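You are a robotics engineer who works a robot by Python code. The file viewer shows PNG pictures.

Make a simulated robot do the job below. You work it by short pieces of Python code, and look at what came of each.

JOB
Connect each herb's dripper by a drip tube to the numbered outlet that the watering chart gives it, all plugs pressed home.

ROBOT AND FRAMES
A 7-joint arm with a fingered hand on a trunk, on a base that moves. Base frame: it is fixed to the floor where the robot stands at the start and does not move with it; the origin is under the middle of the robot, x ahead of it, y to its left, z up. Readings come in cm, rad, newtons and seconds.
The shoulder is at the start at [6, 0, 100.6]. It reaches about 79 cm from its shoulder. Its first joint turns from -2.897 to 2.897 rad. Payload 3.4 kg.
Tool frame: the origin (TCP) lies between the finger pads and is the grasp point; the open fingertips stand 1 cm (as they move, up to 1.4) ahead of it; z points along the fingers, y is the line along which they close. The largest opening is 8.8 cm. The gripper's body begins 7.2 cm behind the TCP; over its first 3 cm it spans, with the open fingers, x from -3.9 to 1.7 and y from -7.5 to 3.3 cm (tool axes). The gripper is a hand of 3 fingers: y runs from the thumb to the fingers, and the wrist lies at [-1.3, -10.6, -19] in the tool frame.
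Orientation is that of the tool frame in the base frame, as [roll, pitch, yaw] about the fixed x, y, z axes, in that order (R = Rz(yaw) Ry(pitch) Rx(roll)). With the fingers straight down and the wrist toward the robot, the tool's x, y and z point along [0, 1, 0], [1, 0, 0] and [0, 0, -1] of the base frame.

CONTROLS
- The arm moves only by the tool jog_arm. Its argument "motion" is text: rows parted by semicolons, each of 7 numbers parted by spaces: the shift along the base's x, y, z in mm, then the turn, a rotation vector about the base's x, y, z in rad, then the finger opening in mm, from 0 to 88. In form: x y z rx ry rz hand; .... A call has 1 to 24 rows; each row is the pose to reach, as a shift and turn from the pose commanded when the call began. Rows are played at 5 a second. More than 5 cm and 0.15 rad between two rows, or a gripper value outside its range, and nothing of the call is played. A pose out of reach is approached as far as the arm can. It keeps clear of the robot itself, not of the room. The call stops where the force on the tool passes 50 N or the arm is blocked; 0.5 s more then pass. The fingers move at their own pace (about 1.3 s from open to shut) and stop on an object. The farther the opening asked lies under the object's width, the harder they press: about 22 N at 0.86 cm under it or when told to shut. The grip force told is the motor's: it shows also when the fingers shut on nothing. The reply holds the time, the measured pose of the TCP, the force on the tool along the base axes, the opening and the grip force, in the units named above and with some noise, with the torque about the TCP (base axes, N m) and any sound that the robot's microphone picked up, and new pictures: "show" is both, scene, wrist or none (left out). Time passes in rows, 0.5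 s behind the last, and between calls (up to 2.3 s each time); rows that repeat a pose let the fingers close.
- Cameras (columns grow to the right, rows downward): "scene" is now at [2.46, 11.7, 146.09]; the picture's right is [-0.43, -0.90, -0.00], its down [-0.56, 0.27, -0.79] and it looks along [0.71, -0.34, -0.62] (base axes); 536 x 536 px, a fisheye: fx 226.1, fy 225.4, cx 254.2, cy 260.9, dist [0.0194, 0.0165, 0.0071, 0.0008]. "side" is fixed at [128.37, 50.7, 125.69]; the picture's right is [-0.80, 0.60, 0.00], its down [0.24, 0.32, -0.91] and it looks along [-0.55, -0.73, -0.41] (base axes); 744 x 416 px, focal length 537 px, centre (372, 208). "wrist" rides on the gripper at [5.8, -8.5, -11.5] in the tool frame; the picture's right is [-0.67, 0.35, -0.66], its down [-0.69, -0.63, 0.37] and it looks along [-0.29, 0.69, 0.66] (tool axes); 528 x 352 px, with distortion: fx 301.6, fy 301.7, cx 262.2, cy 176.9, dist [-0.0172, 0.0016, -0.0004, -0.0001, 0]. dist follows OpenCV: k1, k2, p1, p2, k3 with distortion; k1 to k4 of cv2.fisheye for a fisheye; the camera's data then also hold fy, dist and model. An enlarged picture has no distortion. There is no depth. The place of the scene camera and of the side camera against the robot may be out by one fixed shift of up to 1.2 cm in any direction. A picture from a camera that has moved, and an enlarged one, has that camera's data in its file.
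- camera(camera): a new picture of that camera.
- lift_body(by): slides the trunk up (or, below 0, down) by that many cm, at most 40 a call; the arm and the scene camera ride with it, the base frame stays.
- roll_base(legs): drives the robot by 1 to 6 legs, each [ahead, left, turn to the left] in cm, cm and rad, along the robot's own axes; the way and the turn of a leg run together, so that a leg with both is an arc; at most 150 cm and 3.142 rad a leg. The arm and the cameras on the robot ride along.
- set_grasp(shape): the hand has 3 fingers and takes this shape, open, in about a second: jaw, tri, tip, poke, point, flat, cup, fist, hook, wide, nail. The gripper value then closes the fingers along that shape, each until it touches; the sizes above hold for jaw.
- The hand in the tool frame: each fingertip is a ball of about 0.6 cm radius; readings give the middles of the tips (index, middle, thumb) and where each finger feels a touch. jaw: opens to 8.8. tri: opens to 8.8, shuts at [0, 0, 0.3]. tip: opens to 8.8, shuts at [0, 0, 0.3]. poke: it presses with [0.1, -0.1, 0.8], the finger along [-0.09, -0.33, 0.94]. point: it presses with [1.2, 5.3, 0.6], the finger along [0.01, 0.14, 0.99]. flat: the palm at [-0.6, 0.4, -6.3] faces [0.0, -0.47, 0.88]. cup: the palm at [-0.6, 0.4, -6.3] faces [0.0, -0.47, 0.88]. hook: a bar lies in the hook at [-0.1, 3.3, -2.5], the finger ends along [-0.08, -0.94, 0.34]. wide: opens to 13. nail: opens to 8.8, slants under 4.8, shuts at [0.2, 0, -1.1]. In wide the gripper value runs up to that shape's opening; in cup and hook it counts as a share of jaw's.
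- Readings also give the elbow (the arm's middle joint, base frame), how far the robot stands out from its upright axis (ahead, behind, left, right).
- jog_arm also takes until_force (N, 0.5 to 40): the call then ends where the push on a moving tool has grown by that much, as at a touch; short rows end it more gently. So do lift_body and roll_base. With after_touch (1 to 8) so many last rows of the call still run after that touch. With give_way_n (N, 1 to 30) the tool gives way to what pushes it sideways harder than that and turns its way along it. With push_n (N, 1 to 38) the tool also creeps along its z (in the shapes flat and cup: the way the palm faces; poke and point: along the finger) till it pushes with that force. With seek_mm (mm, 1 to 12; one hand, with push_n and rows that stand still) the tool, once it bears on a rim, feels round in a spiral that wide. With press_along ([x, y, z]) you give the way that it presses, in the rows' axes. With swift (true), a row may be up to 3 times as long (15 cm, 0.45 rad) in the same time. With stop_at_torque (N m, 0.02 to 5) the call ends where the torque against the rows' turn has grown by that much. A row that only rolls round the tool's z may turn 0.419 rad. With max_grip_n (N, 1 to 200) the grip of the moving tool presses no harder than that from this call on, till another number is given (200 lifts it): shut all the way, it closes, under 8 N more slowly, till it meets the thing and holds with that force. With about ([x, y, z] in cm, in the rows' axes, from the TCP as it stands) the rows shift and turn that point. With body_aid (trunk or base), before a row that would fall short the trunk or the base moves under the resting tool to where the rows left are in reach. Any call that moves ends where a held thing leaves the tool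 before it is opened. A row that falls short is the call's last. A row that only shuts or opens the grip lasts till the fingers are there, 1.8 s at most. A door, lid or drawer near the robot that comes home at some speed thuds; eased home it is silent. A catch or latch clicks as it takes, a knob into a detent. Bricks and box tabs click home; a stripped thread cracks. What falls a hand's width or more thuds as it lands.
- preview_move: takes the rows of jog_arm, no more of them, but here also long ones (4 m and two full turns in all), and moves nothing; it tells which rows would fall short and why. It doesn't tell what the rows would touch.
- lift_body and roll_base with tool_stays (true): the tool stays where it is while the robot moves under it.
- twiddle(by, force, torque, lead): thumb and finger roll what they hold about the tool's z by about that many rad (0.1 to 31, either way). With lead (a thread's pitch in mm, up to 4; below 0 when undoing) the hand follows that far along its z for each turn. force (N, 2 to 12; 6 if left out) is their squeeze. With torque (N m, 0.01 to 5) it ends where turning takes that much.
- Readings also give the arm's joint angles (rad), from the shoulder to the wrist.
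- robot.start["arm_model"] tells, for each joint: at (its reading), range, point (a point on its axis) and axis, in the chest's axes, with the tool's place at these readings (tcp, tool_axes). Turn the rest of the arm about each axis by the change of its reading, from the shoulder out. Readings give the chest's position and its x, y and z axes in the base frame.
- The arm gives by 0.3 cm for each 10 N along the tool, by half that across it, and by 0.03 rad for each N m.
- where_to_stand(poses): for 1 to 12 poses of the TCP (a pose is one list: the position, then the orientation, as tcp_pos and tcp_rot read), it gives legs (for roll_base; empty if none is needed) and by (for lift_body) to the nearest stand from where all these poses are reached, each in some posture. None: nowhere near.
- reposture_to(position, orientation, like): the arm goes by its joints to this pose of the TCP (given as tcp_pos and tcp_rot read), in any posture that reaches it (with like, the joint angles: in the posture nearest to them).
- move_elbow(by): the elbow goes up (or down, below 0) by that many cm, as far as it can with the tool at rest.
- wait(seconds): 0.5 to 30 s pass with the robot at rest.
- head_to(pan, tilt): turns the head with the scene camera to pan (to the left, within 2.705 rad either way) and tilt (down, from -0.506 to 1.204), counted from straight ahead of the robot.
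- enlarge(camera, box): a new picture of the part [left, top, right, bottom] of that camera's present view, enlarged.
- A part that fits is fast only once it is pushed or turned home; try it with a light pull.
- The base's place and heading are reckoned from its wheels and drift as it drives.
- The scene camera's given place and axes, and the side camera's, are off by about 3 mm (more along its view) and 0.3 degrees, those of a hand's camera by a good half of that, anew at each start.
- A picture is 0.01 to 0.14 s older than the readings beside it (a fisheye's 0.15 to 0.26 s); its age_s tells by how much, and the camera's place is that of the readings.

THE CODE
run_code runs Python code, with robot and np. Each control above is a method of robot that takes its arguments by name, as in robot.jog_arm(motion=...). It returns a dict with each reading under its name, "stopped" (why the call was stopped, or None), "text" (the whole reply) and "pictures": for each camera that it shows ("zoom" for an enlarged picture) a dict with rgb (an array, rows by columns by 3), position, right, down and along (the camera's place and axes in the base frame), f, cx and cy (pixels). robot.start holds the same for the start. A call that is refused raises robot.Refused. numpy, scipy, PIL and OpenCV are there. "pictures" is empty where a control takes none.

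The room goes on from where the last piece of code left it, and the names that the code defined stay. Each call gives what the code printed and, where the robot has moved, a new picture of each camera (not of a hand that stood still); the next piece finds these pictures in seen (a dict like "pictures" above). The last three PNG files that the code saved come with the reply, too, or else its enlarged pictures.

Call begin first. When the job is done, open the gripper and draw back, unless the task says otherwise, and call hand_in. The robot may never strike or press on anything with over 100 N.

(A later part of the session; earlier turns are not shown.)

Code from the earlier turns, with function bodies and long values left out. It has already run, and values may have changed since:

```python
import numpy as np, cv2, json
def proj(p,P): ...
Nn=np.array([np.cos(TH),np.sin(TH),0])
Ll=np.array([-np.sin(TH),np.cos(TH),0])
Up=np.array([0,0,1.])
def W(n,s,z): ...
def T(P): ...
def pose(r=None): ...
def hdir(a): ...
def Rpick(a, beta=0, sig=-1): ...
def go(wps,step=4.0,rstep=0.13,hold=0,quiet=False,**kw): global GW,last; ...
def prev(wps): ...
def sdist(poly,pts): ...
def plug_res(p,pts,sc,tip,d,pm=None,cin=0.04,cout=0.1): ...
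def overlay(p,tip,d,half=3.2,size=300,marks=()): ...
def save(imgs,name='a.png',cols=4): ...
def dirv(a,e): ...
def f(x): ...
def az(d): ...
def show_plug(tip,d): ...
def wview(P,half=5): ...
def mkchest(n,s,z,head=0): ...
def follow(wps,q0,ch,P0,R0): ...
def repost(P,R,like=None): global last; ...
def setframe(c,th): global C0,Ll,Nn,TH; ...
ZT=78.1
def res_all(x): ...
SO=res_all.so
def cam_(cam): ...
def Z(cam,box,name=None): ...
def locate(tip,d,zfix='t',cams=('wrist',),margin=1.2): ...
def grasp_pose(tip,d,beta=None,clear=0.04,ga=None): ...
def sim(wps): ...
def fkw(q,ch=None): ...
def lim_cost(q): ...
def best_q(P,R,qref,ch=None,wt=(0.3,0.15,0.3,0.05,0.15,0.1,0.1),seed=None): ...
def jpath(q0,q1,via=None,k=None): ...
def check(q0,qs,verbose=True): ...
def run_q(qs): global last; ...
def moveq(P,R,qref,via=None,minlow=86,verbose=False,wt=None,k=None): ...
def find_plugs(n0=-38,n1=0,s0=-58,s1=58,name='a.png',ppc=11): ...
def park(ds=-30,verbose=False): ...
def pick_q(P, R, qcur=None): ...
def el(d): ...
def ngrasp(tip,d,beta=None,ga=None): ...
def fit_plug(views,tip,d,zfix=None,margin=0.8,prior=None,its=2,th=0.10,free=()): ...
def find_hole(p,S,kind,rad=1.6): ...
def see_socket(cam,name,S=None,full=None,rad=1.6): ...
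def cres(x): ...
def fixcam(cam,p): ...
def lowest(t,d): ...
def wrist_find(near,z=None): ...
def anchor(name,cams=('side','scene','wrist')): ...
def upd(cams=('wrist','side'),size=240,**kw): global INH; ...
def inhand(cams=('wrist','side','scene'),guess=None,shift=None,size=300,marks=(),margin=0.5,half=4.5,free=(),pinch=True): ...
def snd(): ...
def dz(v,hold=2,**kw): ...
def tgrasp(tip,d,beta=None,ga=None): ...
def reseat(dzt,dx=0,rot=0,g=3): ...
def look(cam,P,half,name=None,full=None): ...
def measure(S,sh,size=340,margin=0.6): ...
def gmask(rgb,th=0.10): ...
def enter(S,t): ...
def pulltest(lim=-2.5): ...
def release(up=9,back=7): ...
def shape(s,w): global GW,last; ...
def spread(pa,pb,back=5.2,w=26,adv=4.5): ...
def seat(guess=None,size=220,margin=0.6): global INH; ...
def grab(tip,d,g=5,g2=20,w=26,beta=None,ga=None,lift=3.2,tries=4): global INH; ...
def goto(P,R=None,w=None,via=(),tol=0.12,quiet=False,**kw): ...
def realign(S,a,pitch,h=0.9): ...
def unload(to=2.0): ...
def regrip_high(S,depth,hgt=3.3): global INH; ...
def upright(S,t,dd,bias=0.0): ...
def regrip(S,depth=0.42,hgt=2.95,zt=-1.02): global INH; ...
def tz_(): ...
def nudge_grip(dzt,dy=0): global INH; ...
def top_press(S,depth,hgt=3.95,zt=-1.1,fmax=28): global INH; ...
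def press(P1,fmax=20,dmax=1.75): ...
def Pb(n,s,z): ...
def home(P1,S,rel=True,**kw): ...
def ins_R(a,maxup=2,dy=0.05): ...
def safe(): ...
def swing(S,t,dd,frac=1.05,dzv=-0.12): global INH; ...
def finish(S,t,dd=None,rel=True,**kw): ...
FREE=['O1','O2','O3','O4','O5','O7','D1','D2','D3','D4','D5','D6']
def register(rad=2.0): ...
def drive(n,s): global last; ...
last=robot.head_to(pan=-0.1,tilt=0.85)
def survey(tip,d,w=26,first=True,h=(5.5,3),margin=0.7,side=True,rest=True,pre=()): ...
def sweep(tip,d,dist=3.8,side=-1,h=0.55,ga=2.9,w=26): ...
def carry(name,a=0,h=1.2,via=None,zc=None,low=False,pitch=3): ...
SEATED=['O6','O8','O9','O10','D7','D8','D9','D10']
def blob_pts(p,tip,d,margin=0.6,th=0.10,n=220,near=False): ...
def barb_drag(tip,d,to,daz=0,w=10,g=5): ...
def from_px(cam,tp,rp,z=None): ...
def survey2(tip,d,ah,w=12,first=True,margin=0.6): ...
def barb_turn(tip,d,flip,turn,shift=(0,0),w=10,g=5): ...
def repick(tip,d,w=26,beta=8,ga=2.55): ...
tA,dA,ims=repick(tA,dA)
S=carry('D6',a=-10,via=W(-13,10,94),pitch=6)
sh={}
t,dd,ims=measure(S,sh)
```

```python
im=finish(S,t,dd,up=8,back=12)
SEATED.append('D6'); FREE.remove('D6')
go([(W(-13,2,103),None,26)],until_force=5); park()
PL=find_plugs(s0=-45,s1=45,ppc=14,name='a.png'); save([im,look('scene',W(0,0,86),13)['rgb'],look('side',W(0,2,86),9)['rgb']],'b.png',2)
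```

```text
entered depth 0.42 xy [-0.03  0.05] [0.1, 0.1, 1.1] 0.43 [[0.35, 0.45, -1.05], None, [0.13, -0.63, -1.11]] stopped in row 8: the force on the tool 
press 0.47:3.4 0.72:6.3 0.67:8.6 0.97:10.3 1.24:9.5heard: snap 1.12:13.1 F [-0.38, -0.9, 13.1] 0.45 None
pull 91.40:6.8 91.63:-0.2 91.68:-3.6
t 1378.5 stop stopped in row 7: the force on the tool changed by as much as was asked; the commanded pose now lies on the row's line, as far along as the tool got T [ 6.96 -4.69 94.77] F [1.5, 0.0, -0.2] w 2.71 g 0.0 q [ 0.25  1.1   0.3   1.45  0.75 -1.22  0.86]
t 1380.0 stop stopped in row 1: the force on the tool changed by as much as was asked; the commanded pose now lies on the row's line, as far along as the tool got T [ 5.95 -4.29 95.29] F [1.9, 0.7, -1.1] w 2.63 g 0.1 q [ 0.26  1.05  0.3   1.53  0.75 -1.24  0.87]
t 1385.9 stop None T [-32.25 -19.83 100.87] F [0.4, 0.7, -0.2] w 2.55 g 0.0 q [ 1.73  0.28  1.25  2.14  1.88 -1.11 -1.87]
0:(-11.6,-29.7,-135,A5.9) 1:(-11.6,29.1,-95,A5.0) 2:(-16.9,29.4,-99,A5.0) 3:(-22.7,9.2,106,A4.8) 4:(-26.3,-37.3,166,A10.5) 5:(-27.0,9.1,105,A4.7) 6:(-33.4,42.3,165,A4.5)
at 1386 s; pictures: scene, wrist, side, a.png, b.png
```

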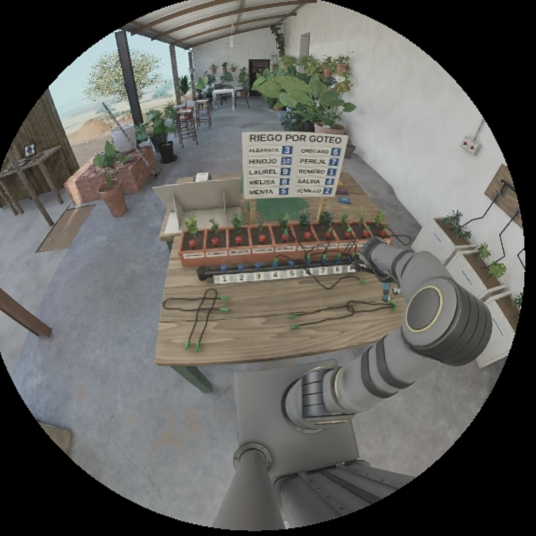

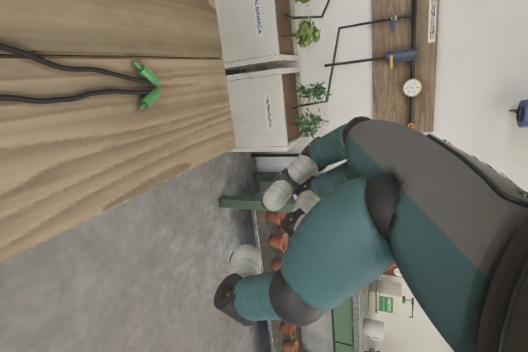

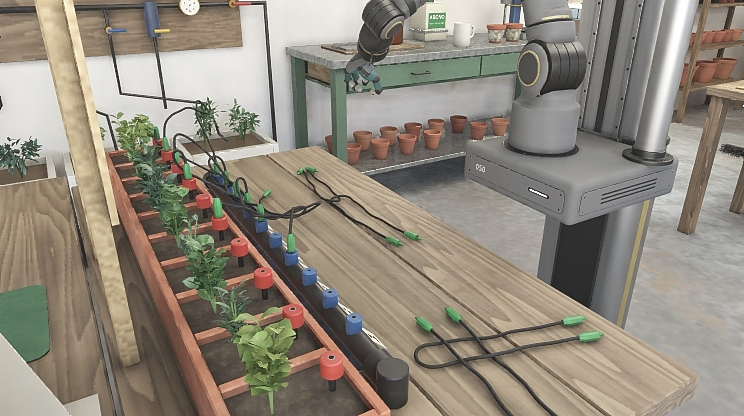

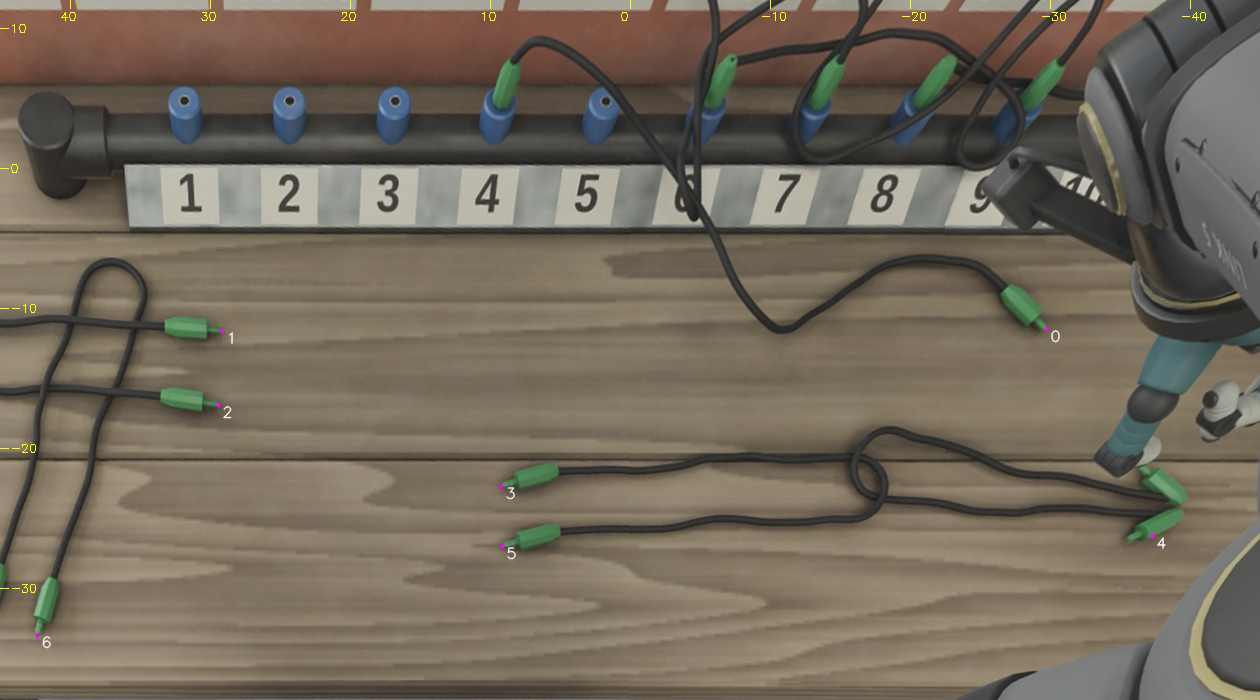

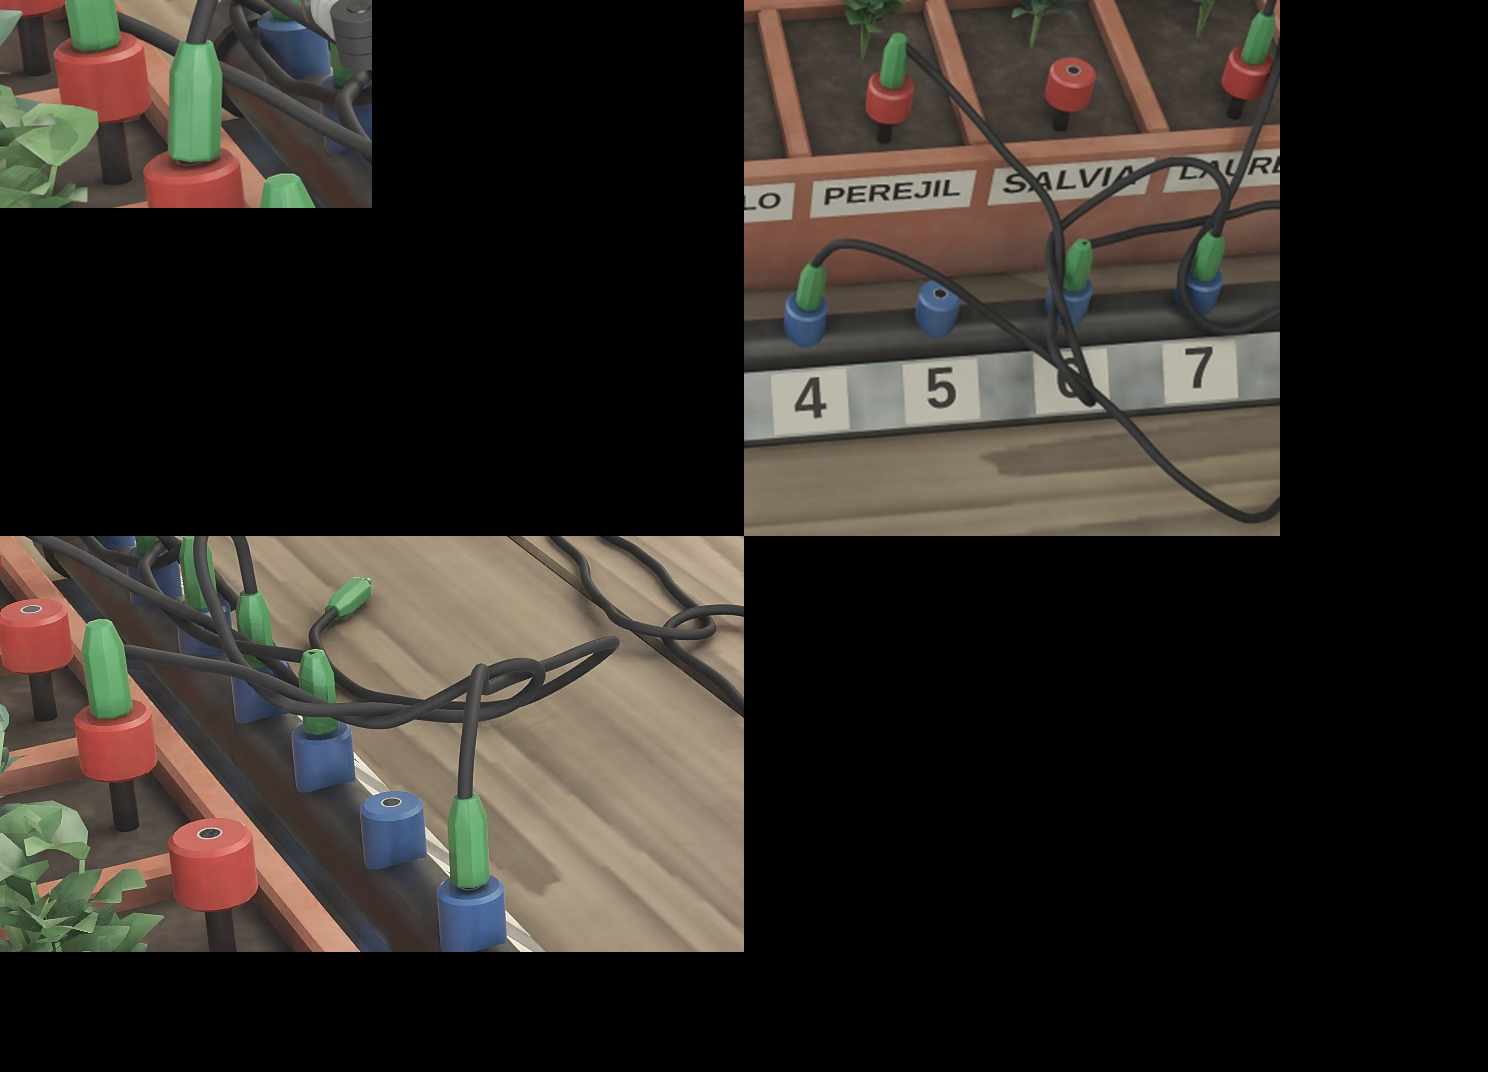

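```python
SEATED.remove('D6'); FREE.append('D6')
def verify(names,size=220):
    ims=[]; fs=cam_('scene'); fd=cam_('side')
    for k in names:
        S_=W(*SO[k]); vs=[look('scene',S_+1.2*Up,3.5,full=fs),look('side',S_+1.2*Up,2.6,full=fd)]
        keep=list(SEATED)
        if k in SEATED: SEATED.remove(k)
        try:
            t_,d_,e=fit_plug(vs,S_-1.0*Up,-Up,margin=0.45,prior=lambda t,dd:np.r_[(t-S_)[:2]*3,dd[:2]*5])
            print(k,'depth %.2f'%(S_-t_)[2],'fit %.3f'%e,fit_plug.used)
        except Exception as ex: print(k,ex)
        finally: SEATED[:]=keep
        ims+=[overlay(v,S_-1.0*Up,-Up,size=size) for v in vs]
    return ims
ims=verify(['O4','D5','O6','O7','D7','O8']); save(ims,'a.png',4)
```

```text
O4 depth 0.95 fit 0.027 ['scene', 'side']
D5 depth 1.02 fit 0.019 ['scene', 'side']
O6 depth 1.03 fit 0.026 ['scene', 'side']
O7 depth 1.05 fit 0.031 ['scene', 'side']
D7 depth 1.06 fit 0.023 ['scene', 'side']
O8 depth 1.05 fit 0.030 ['scene', 'side']
at 1386 s; pictures: a.png
```

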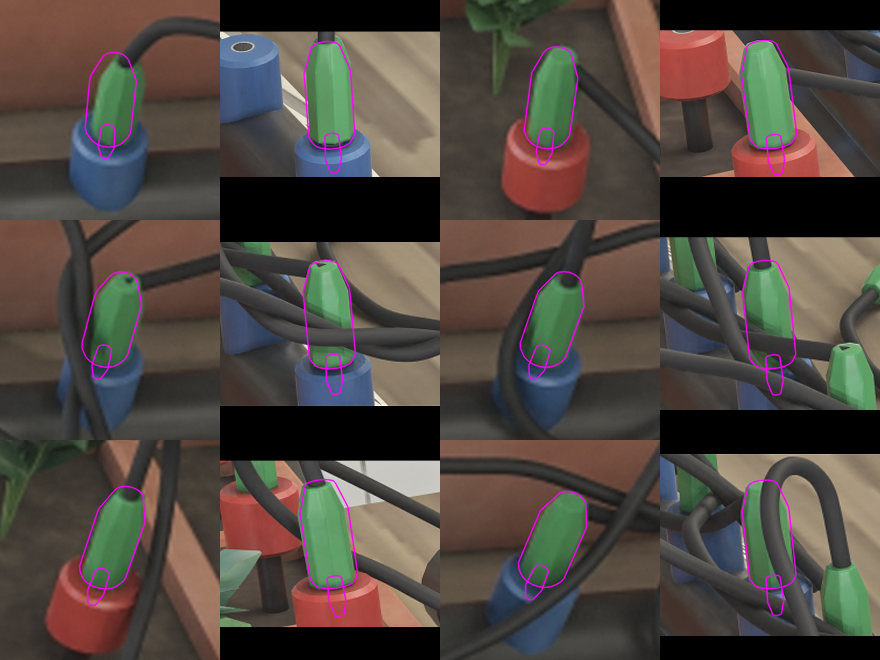

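```python
tip,d=PL[0]
tip,d,ims=survey(tip,d,first=True,w=26,margin=0.9)
if survey.err<0.03: ims+=grab(tip,d,beta=8,ga=2.55)
save(ims,'a.png',4)
```

```text
t 1389.5 stop None T [ -9.74 -28.41  89.64] F [-0.1, 0.0, 0.1] w 2.55 g 0.1 q [ 1.16  1.02  0.79  1.33  1.72 -0.67 -2.22]
fit 0.020 low -0.12 tip [-11.45 -29.86  78.63] az -135.0 el -0.0
down True [-0.23  0.06  0.01] [-0.4, 0.5, 0.3] [[0.42, 1.66, -0.51], None, None]
seat z -0.84 tipx -2.14 beta 6.3 fit 0.025 w 0.75 g 2.6 touch z [-0.91, None, -1.07]
t 1402.2 stop None T [ -9.92 -28.69  77.51] F [0.2, 0.4, 7.2] w 2.08 g 0.0 q [ 1.03  1.26  0.6   1.21  1.5  -0.52 -2.  ] touch: [[0.48, 1.32, -0.58], -, -]
seat z -1.13 tipx -1.66 beta 4.7 fit 0.027 w 1.1 g 2.9 touch z [-0.71, None, -1.24]
t 1407.4 stop stopped in row 2: the force on the tool changed by as much as was asked; the commanded pose now lies on the row's line, as far along as the tool got T [ -9.73 -28.3   77.55] F [0.6, 1.6, 1.9] w 1.96 g 0.0 q [ 1.02  1.27  0.6   1.2   1.51 -0.53 -2.  ] touch: [[0.51, 1.03, -0.5], -, -]
seat z -1.16 tipx -2.00 beta 5.8 fit 0.027 w 0.87 g 3.0 touch z [-0.83, None, -1.14]
seat z -1.27 tipx -2.00 beta 3.8 fit 0.029 w 0.77 g 19.8 touch z [-1.08, None, -1.13]
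at 1412 s; pictures: scene, wrist, side, a.png
```

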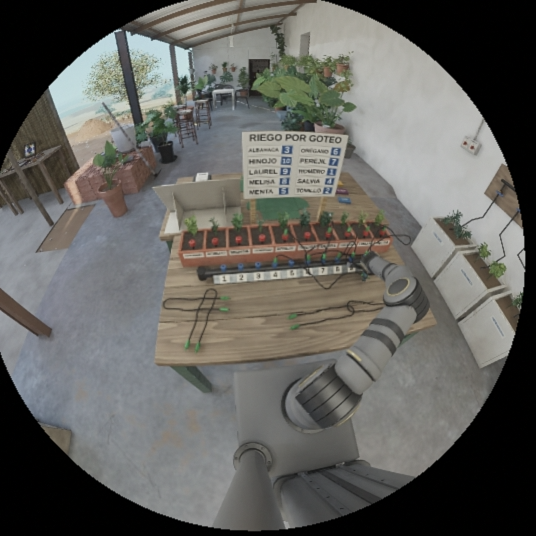

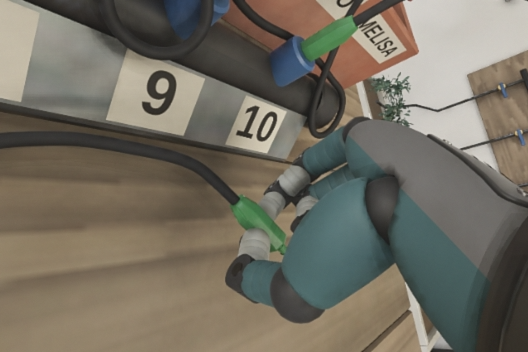

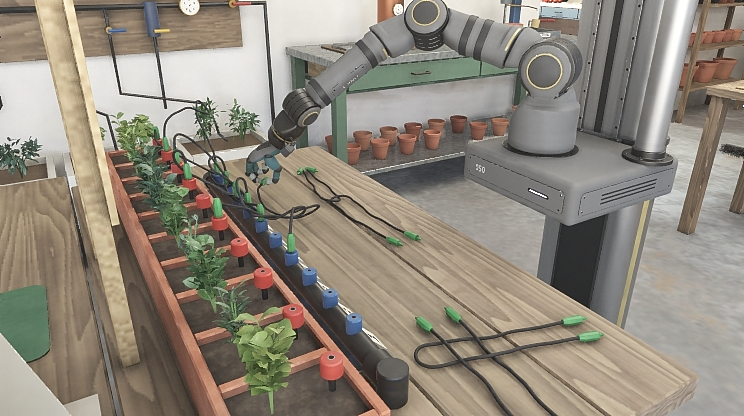

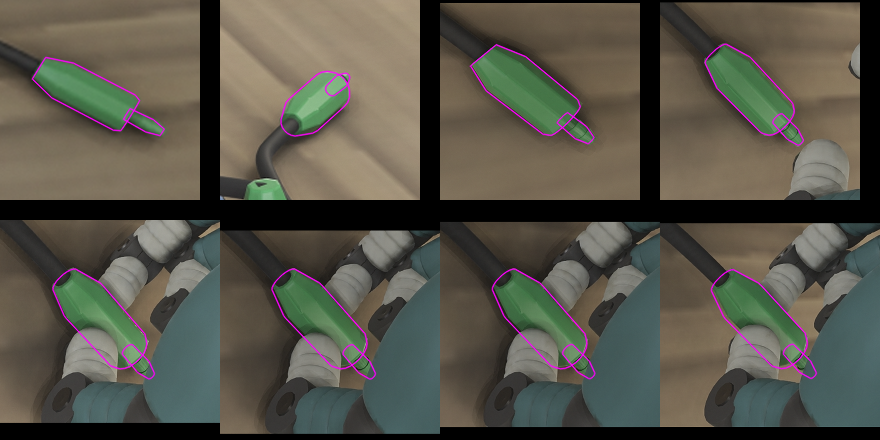

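```python
P,R=pose()
go([(P-3*Nn+6*Up+4*Ll,R,0)],step=1.5,until_force=5); safe()
S=carry('D6',a=-20,via=W(-12,-16,94),pitch=6)
sh={}
t,dd,ims=measure(S,sh); save(ims,'a.png',3); save([look('scene',S-3*Up-3*Nn,13)['rgb'],look('side',S-1*Up-5*Nn,9)['rgb']],'b.png',2)
```

```text
t 1415.5 stop None T [-12.67 -24.47  86.65] F [-0.4, 0.7, -0.4] w 0.69 g 20.0 q [ 1.13  0.9   0.68  1.6   1.57 -0.57 -1.91] touch: [[0.31, 0.39, -1.08], -, [0.16, -0.73, -1.22]]
t 1424.2 stop None T [10.61 -5.54 93.69] F [0.7, 0.6, -0.9] w 0.64 g 19.9 q [ 0.45  1.56  0.98  0.98  0.35 -1.43  0.37] touch: [[0.15, 0.43, -1.1], -, [0.13, -0.84, -1.18]]
inhand 0.032 ['wrist', 'side', 'scene'] tip_tool [-1.75  0.01 -1.34] d_tool [-0.99  0.08  0.07] T [ 9.15 -5.11 92.09] d [-0.08 -0.11 -0.99]
   beta 4.0 at pinch [ 0.25 -0.15 -1.48] w 0.64 g 19.9 [[0.33, 0.76, -1.13], [0.19, -1.13, -1.27]]
   tip-hole [-0.27 -0.23  1.46]
at 1424 s; pictures: scene, wrist, side, a.png, b.png
```

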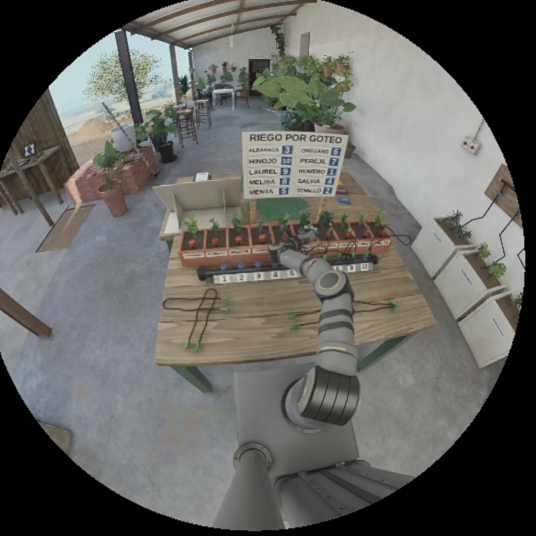

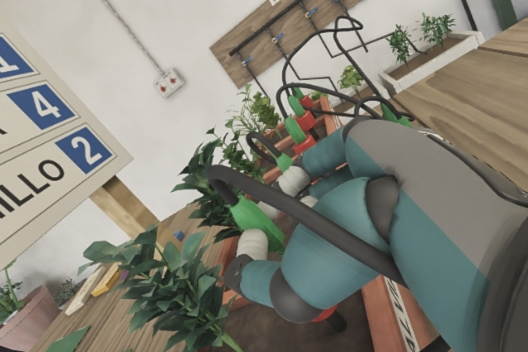

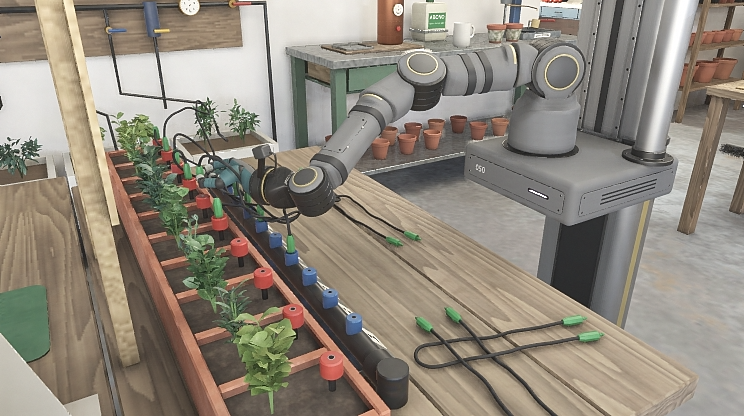

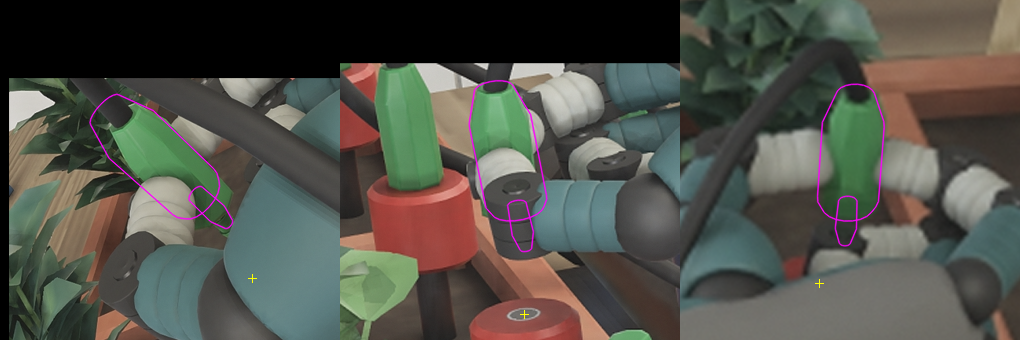

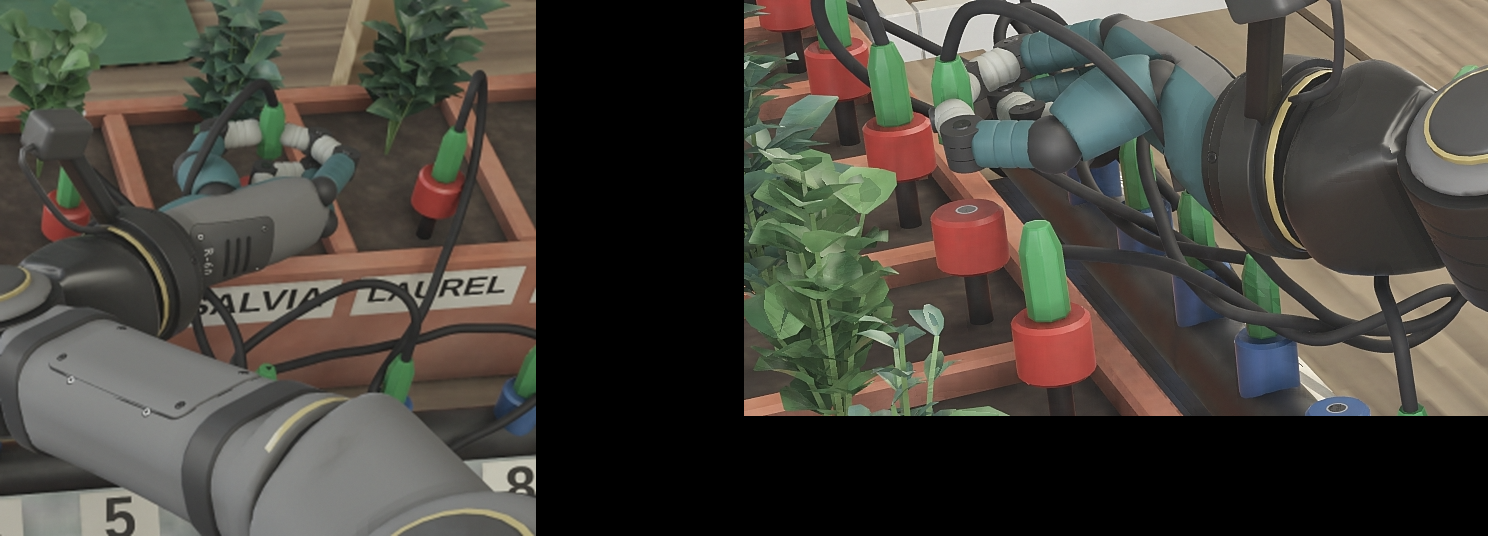

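```python
im=finish(S,t,dd,rel=False)
t,dd,ims=measure(S,sh,margin=0.4) if False else (None,None,[])
save([look('scene',S-1*Up-3*Nn,11)['rgb'],look('side',S+0*Up-4*Nn,8)['rgb']],'b.png',2)
```

```text
entered depth -0.13 xy [0.   0.02] [-0.6, -0.5, 1.4] 0.65 [[0.23, 0.41, -1.15], None, [0.27, -0.83, -1.2]] stopped in row 7: the force on the tool 
inhand 0.029 ['wrist', 'side', 'scene'] tip_tool [-1.84 -0.07 -1.07] d_tool [-0.99  0.05  0.13] T [ 9.7  -4.88 90.64] d [-0.01 -0.1  -0.99]
   beta 7.3 at pinch [ 0.25 -0.18 -1.34] w 0.65 g 20.1 [[0.33, 0.76, -1.13], [0.23, -1.15, -1.16]]
   tip-hole [0.27 0.   0.01]
retry depth 0.35 0.63
press 0.37:3.3 0.56:8.3 0.82:9.8 0.80:11.2 1.15:9.7heard: snap 1.34:14.3 F [-0.9, -3.18, 14.32] 0.62 None
pull 91.13:6.1 91.30:0.5 91.35:-1.6 91.34:-3.3
at 1441 s; pictures: scene, wrist, side, c.png, b.png
```

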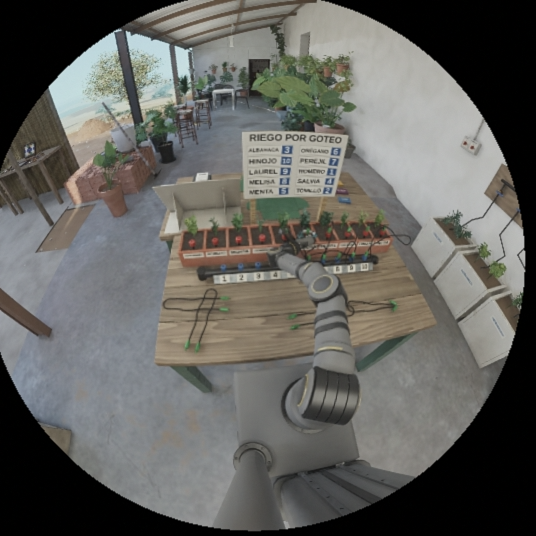

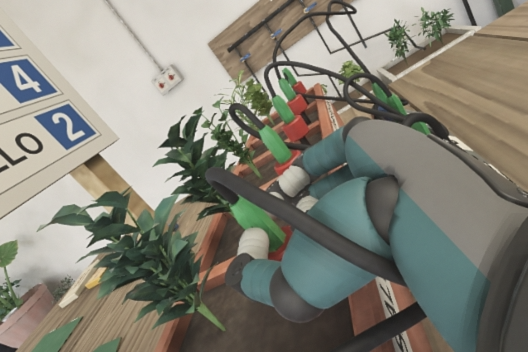

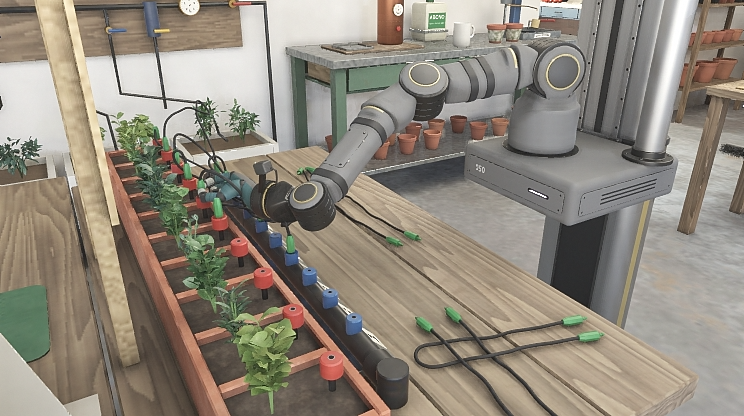

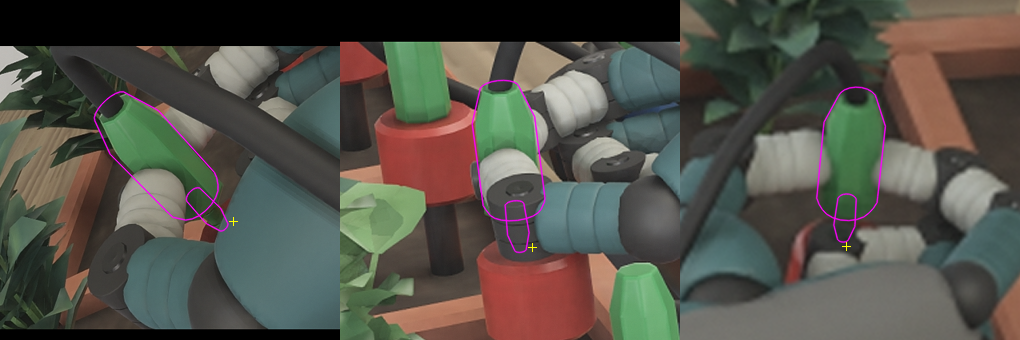

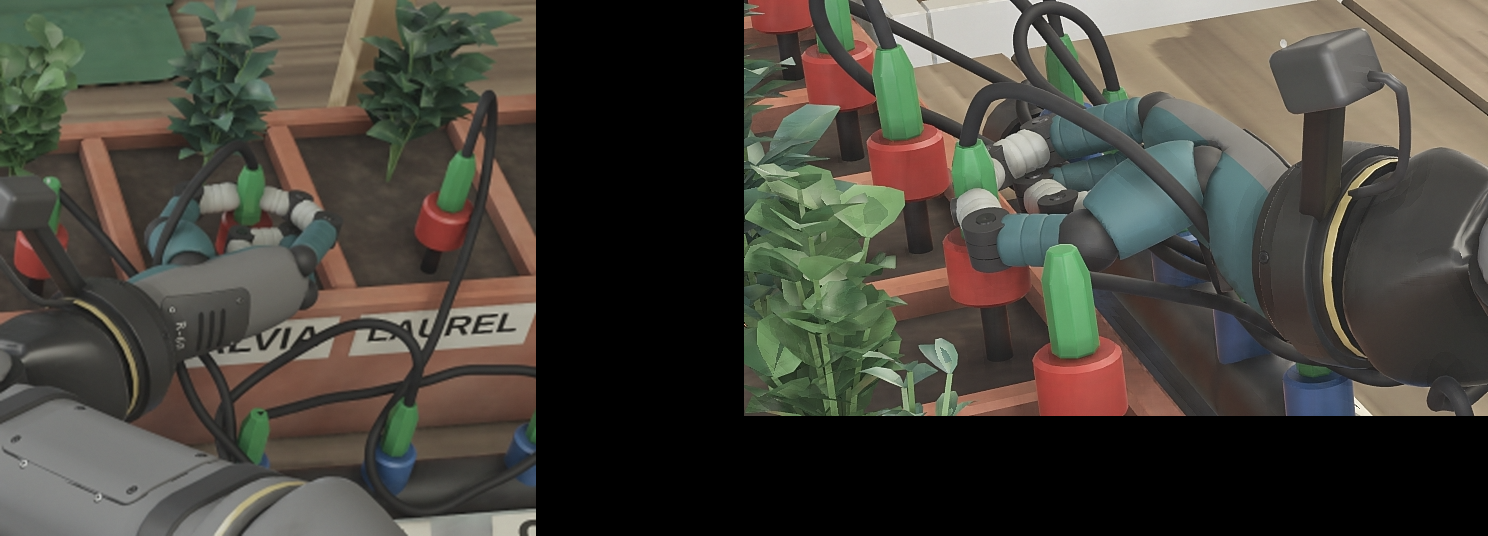

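```python
SEATED.append('D6'); FREE.remove('D6')
go([(None,None,26)],hold=4,quiet=True)
P,R=pose()
go([(P+2.0*hdir(175)+0.3*Up,R,26)],step=0.6,until_force=3); safe()
P,R=pose()
go([(P+4*hdir(-125)+1.0*Up,R,26)],step=0.8,until_force=3,hold=1)
save([look('scene',S-1*Up-3*Nn,11)['rgb'],look('side',S+0*Up-4*Nn,8)['rgb']],'b.png',2)
```

```text
t 1444.3 stop None T [ 8.79 -5.22 91.55] F [-0.1, -0.7, 0.9] w 2.66 g 0.0 q [ 0.48  1.57  0.94  1.08  0.34 -1.48  0.44]
t 1447.1 stop None T [ 6.46 -8.35 92.72] F [0.1, -0.9, 0.3] w 2.63 g 0.0 q [ 0.62  1.48  0.92  1.28  0.34 -1.5   0.48]
at 1447 s; pictures: scene, wrist, side, b.png
```

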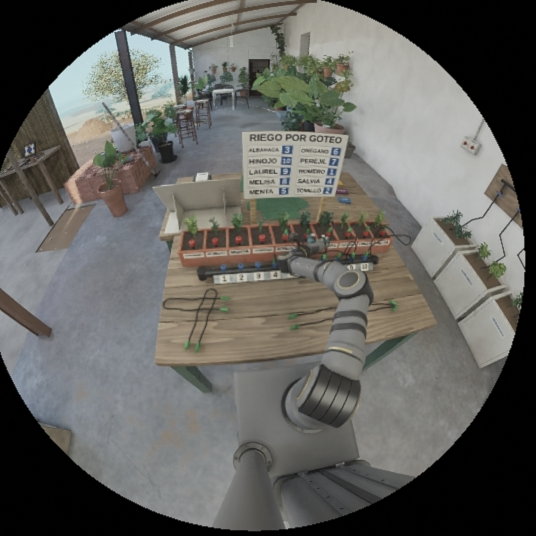

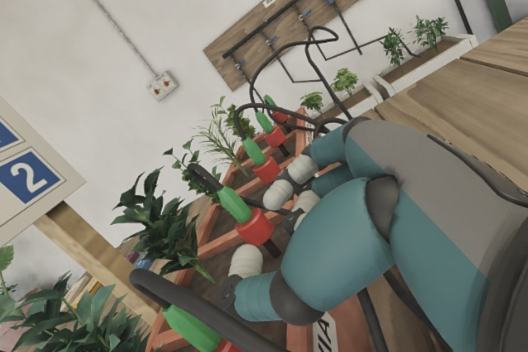

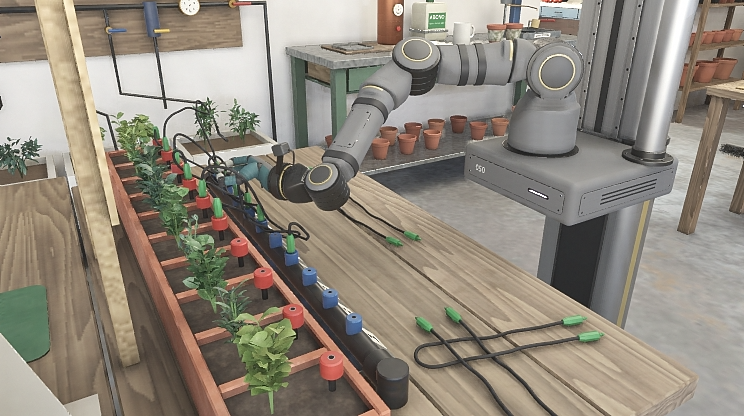

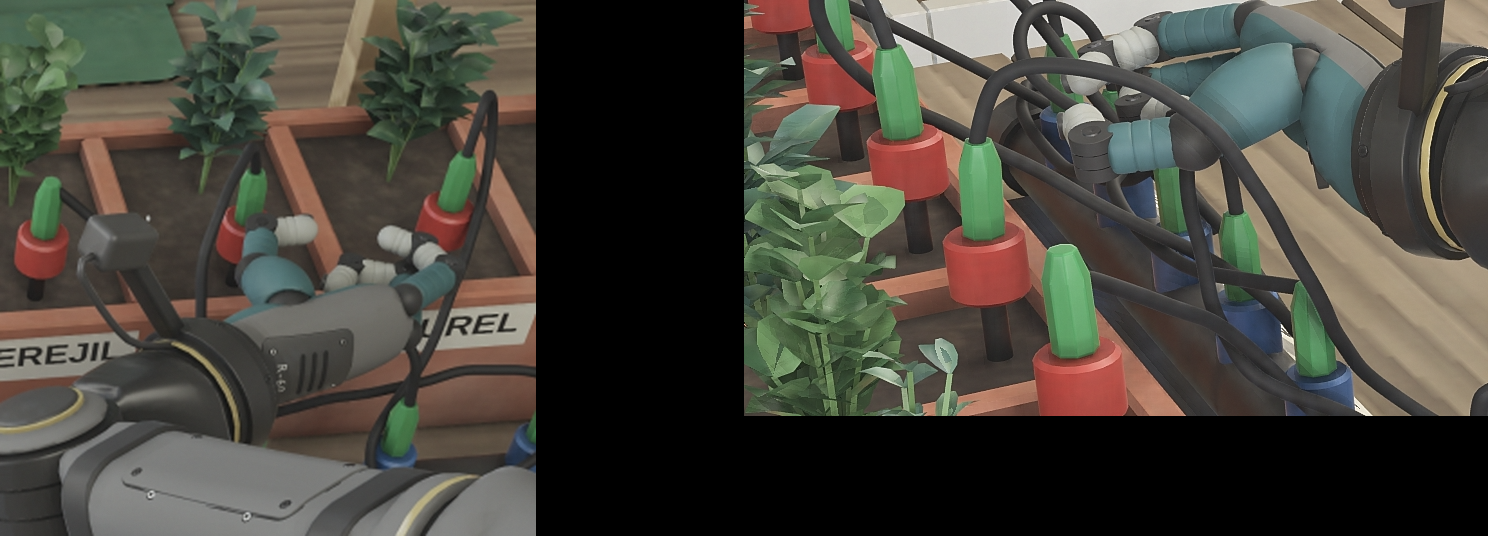

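```python
def away(s=None):
    P,R=pose(); n0,s0,z0=T(P)
    go([(W(min(n0,2)-2,s0,max(z0,100)),R,26),(W(-13,s0 if s is None else s,103),R,26)],until_force=3.5,step=2)
    if last['stopped']: raise RuntimeError('caught?')
    park()
P,R=pose(); go([(P+5*Up-1*Nn,R,26)],until_force=3,step=1.2); safe()
away(0)
PL=find_plugs(s0=-45,s1=45,ppc=14,name='a.png'); save([look('scene',W(0,2,86),13)['rgb'],look('side',W(0,2,86),9)['rgb']],'b.png',2)
```

```text
t 1449.7 stop None T [ 5.47 -8.47 97.63] F [-0.6, -0.1, -0.4] w 2.63 g 0.1 q [ 0.7   1.37  1.    1.42  0.37 -1.54  0.42]
t 1458.9 stop None T [-13.16  -0.03 103.16] F [0.0, -0.1, 0.8] w 2.63 g 0.2 q [ 0.89  0.94  1.13  2.34  0.73 -1.98  0.74]
t 1464.5 stop None T [-32.18 -19.72 101.2 ] F [0.1, -0.2, -0.4] w 2.63 g 0.1 q [ 1.76  0.31  1.3   2.14  1.86 -1.15 -1.87]
0:(-11.6,29.1,-95,A5.0) 1:(-16.9,29.4,-99,A5.0) 2:(-21.2,-36.2,54,A5.6) 3:(-22.7,9.2,106,A4.8) 4:(-26.5,-35.5,117,A4.9) 5:(-27.0,9.1,105,A4.7) 6:(-33.4,42.3,164,A4.5)
at 1464 s; pictures: scene, wrist, side, a.png, b.png
```

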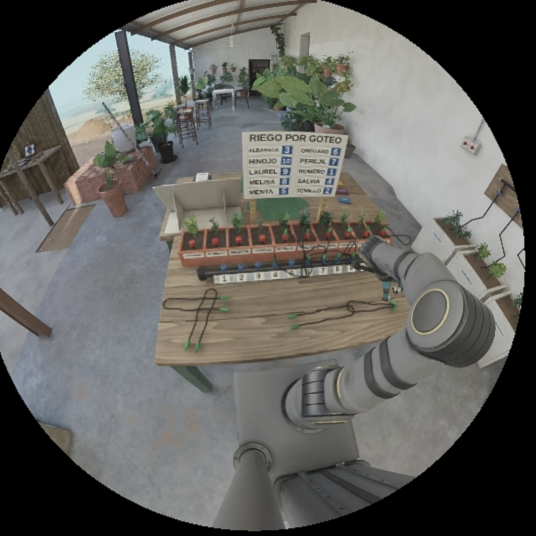

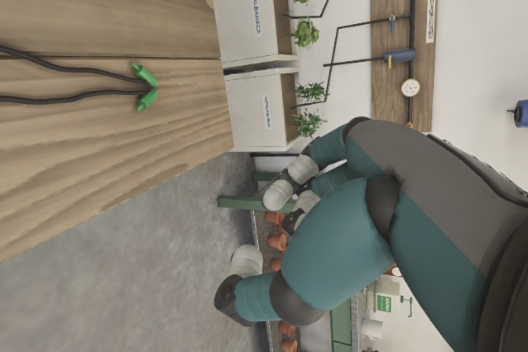

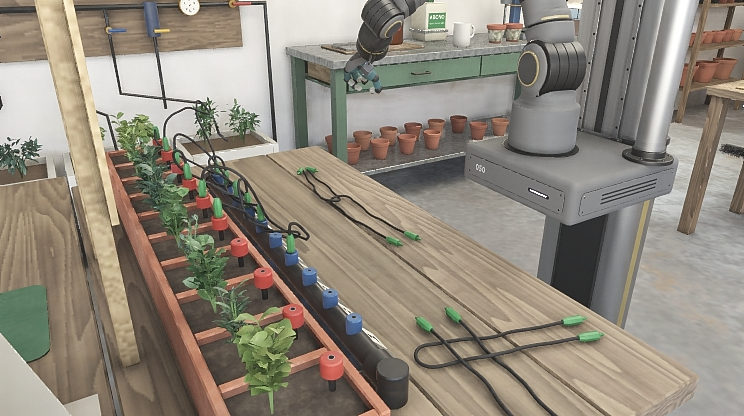

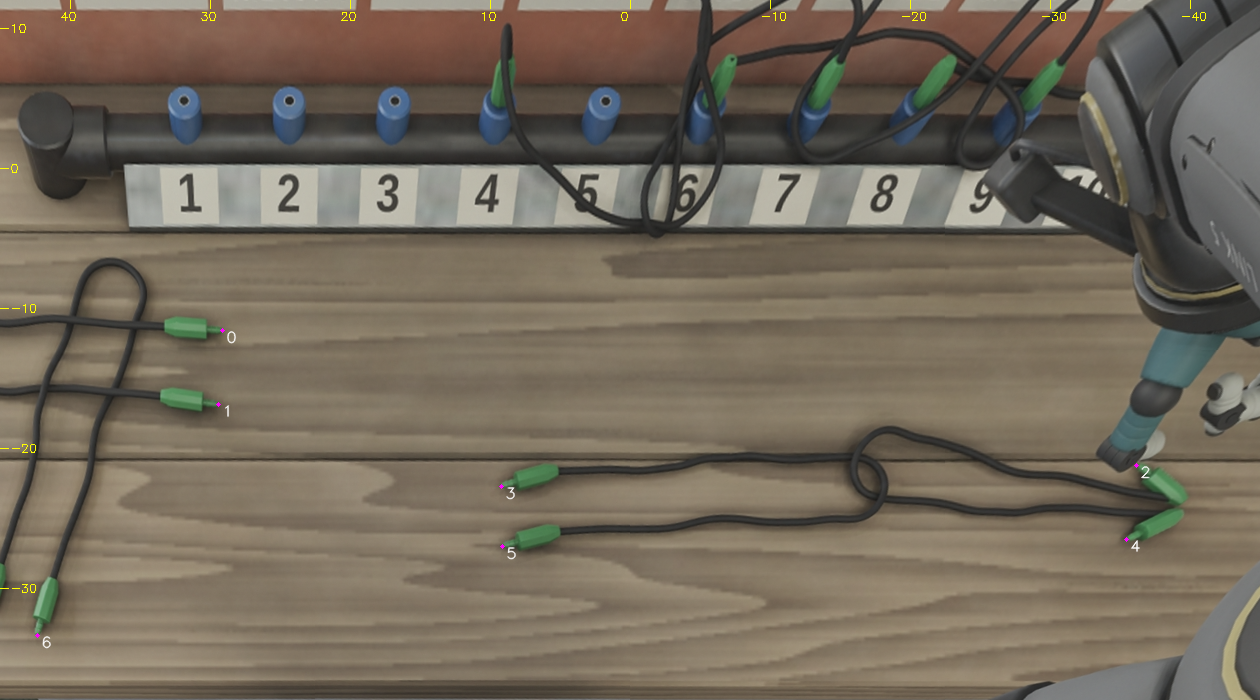

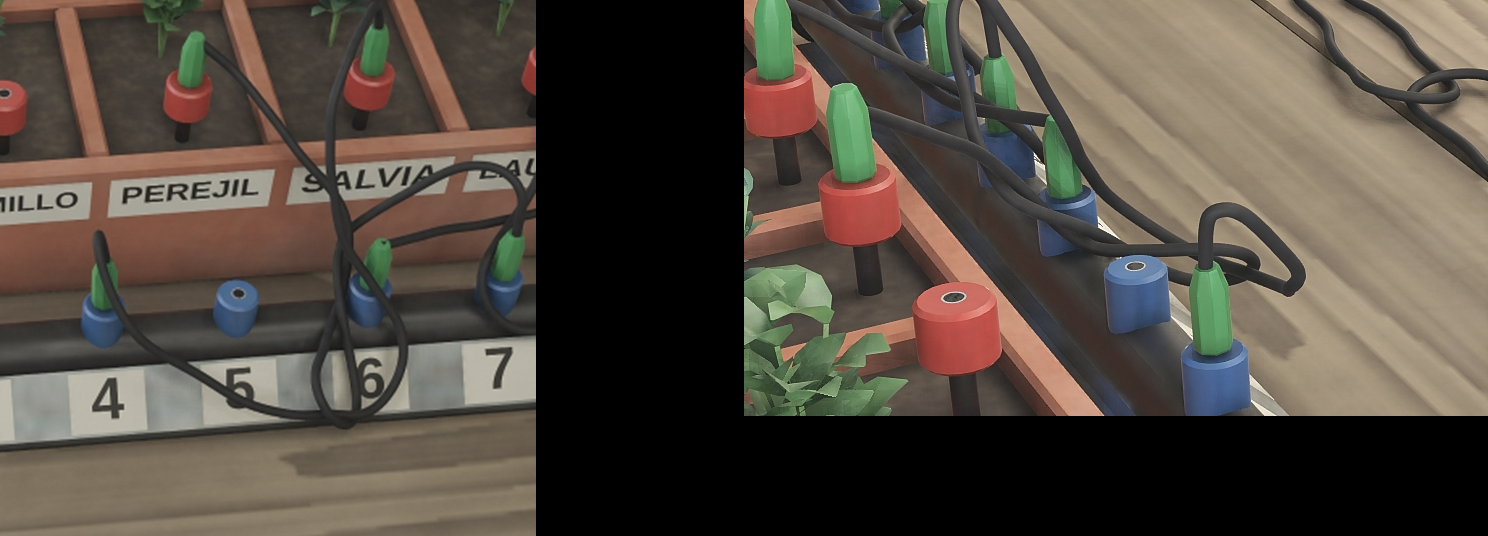

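```python
ims=verify(['O4','D6','D5']); save(ims,'a.png',6)
save([look('scene',W(-22,-17,78.5),6)['rgb'],look('side',W(-22,-17,78.5),5)['rgb'],look('scene',W(-13,39,78.5),9)['rgb'],look('side',W(-13,39,78.5),8)['rgb']],'b.png',2)
```

```text
O4 depth 0.96 fit 0.026 ['scene', 'side']
D6 depth 1.01 fit 0.028 ['scene', 'side']
D5 depth 1.01 fit 0.018 ['scene', 'side']
at 1464 s; pictures: a.png, b.png
```

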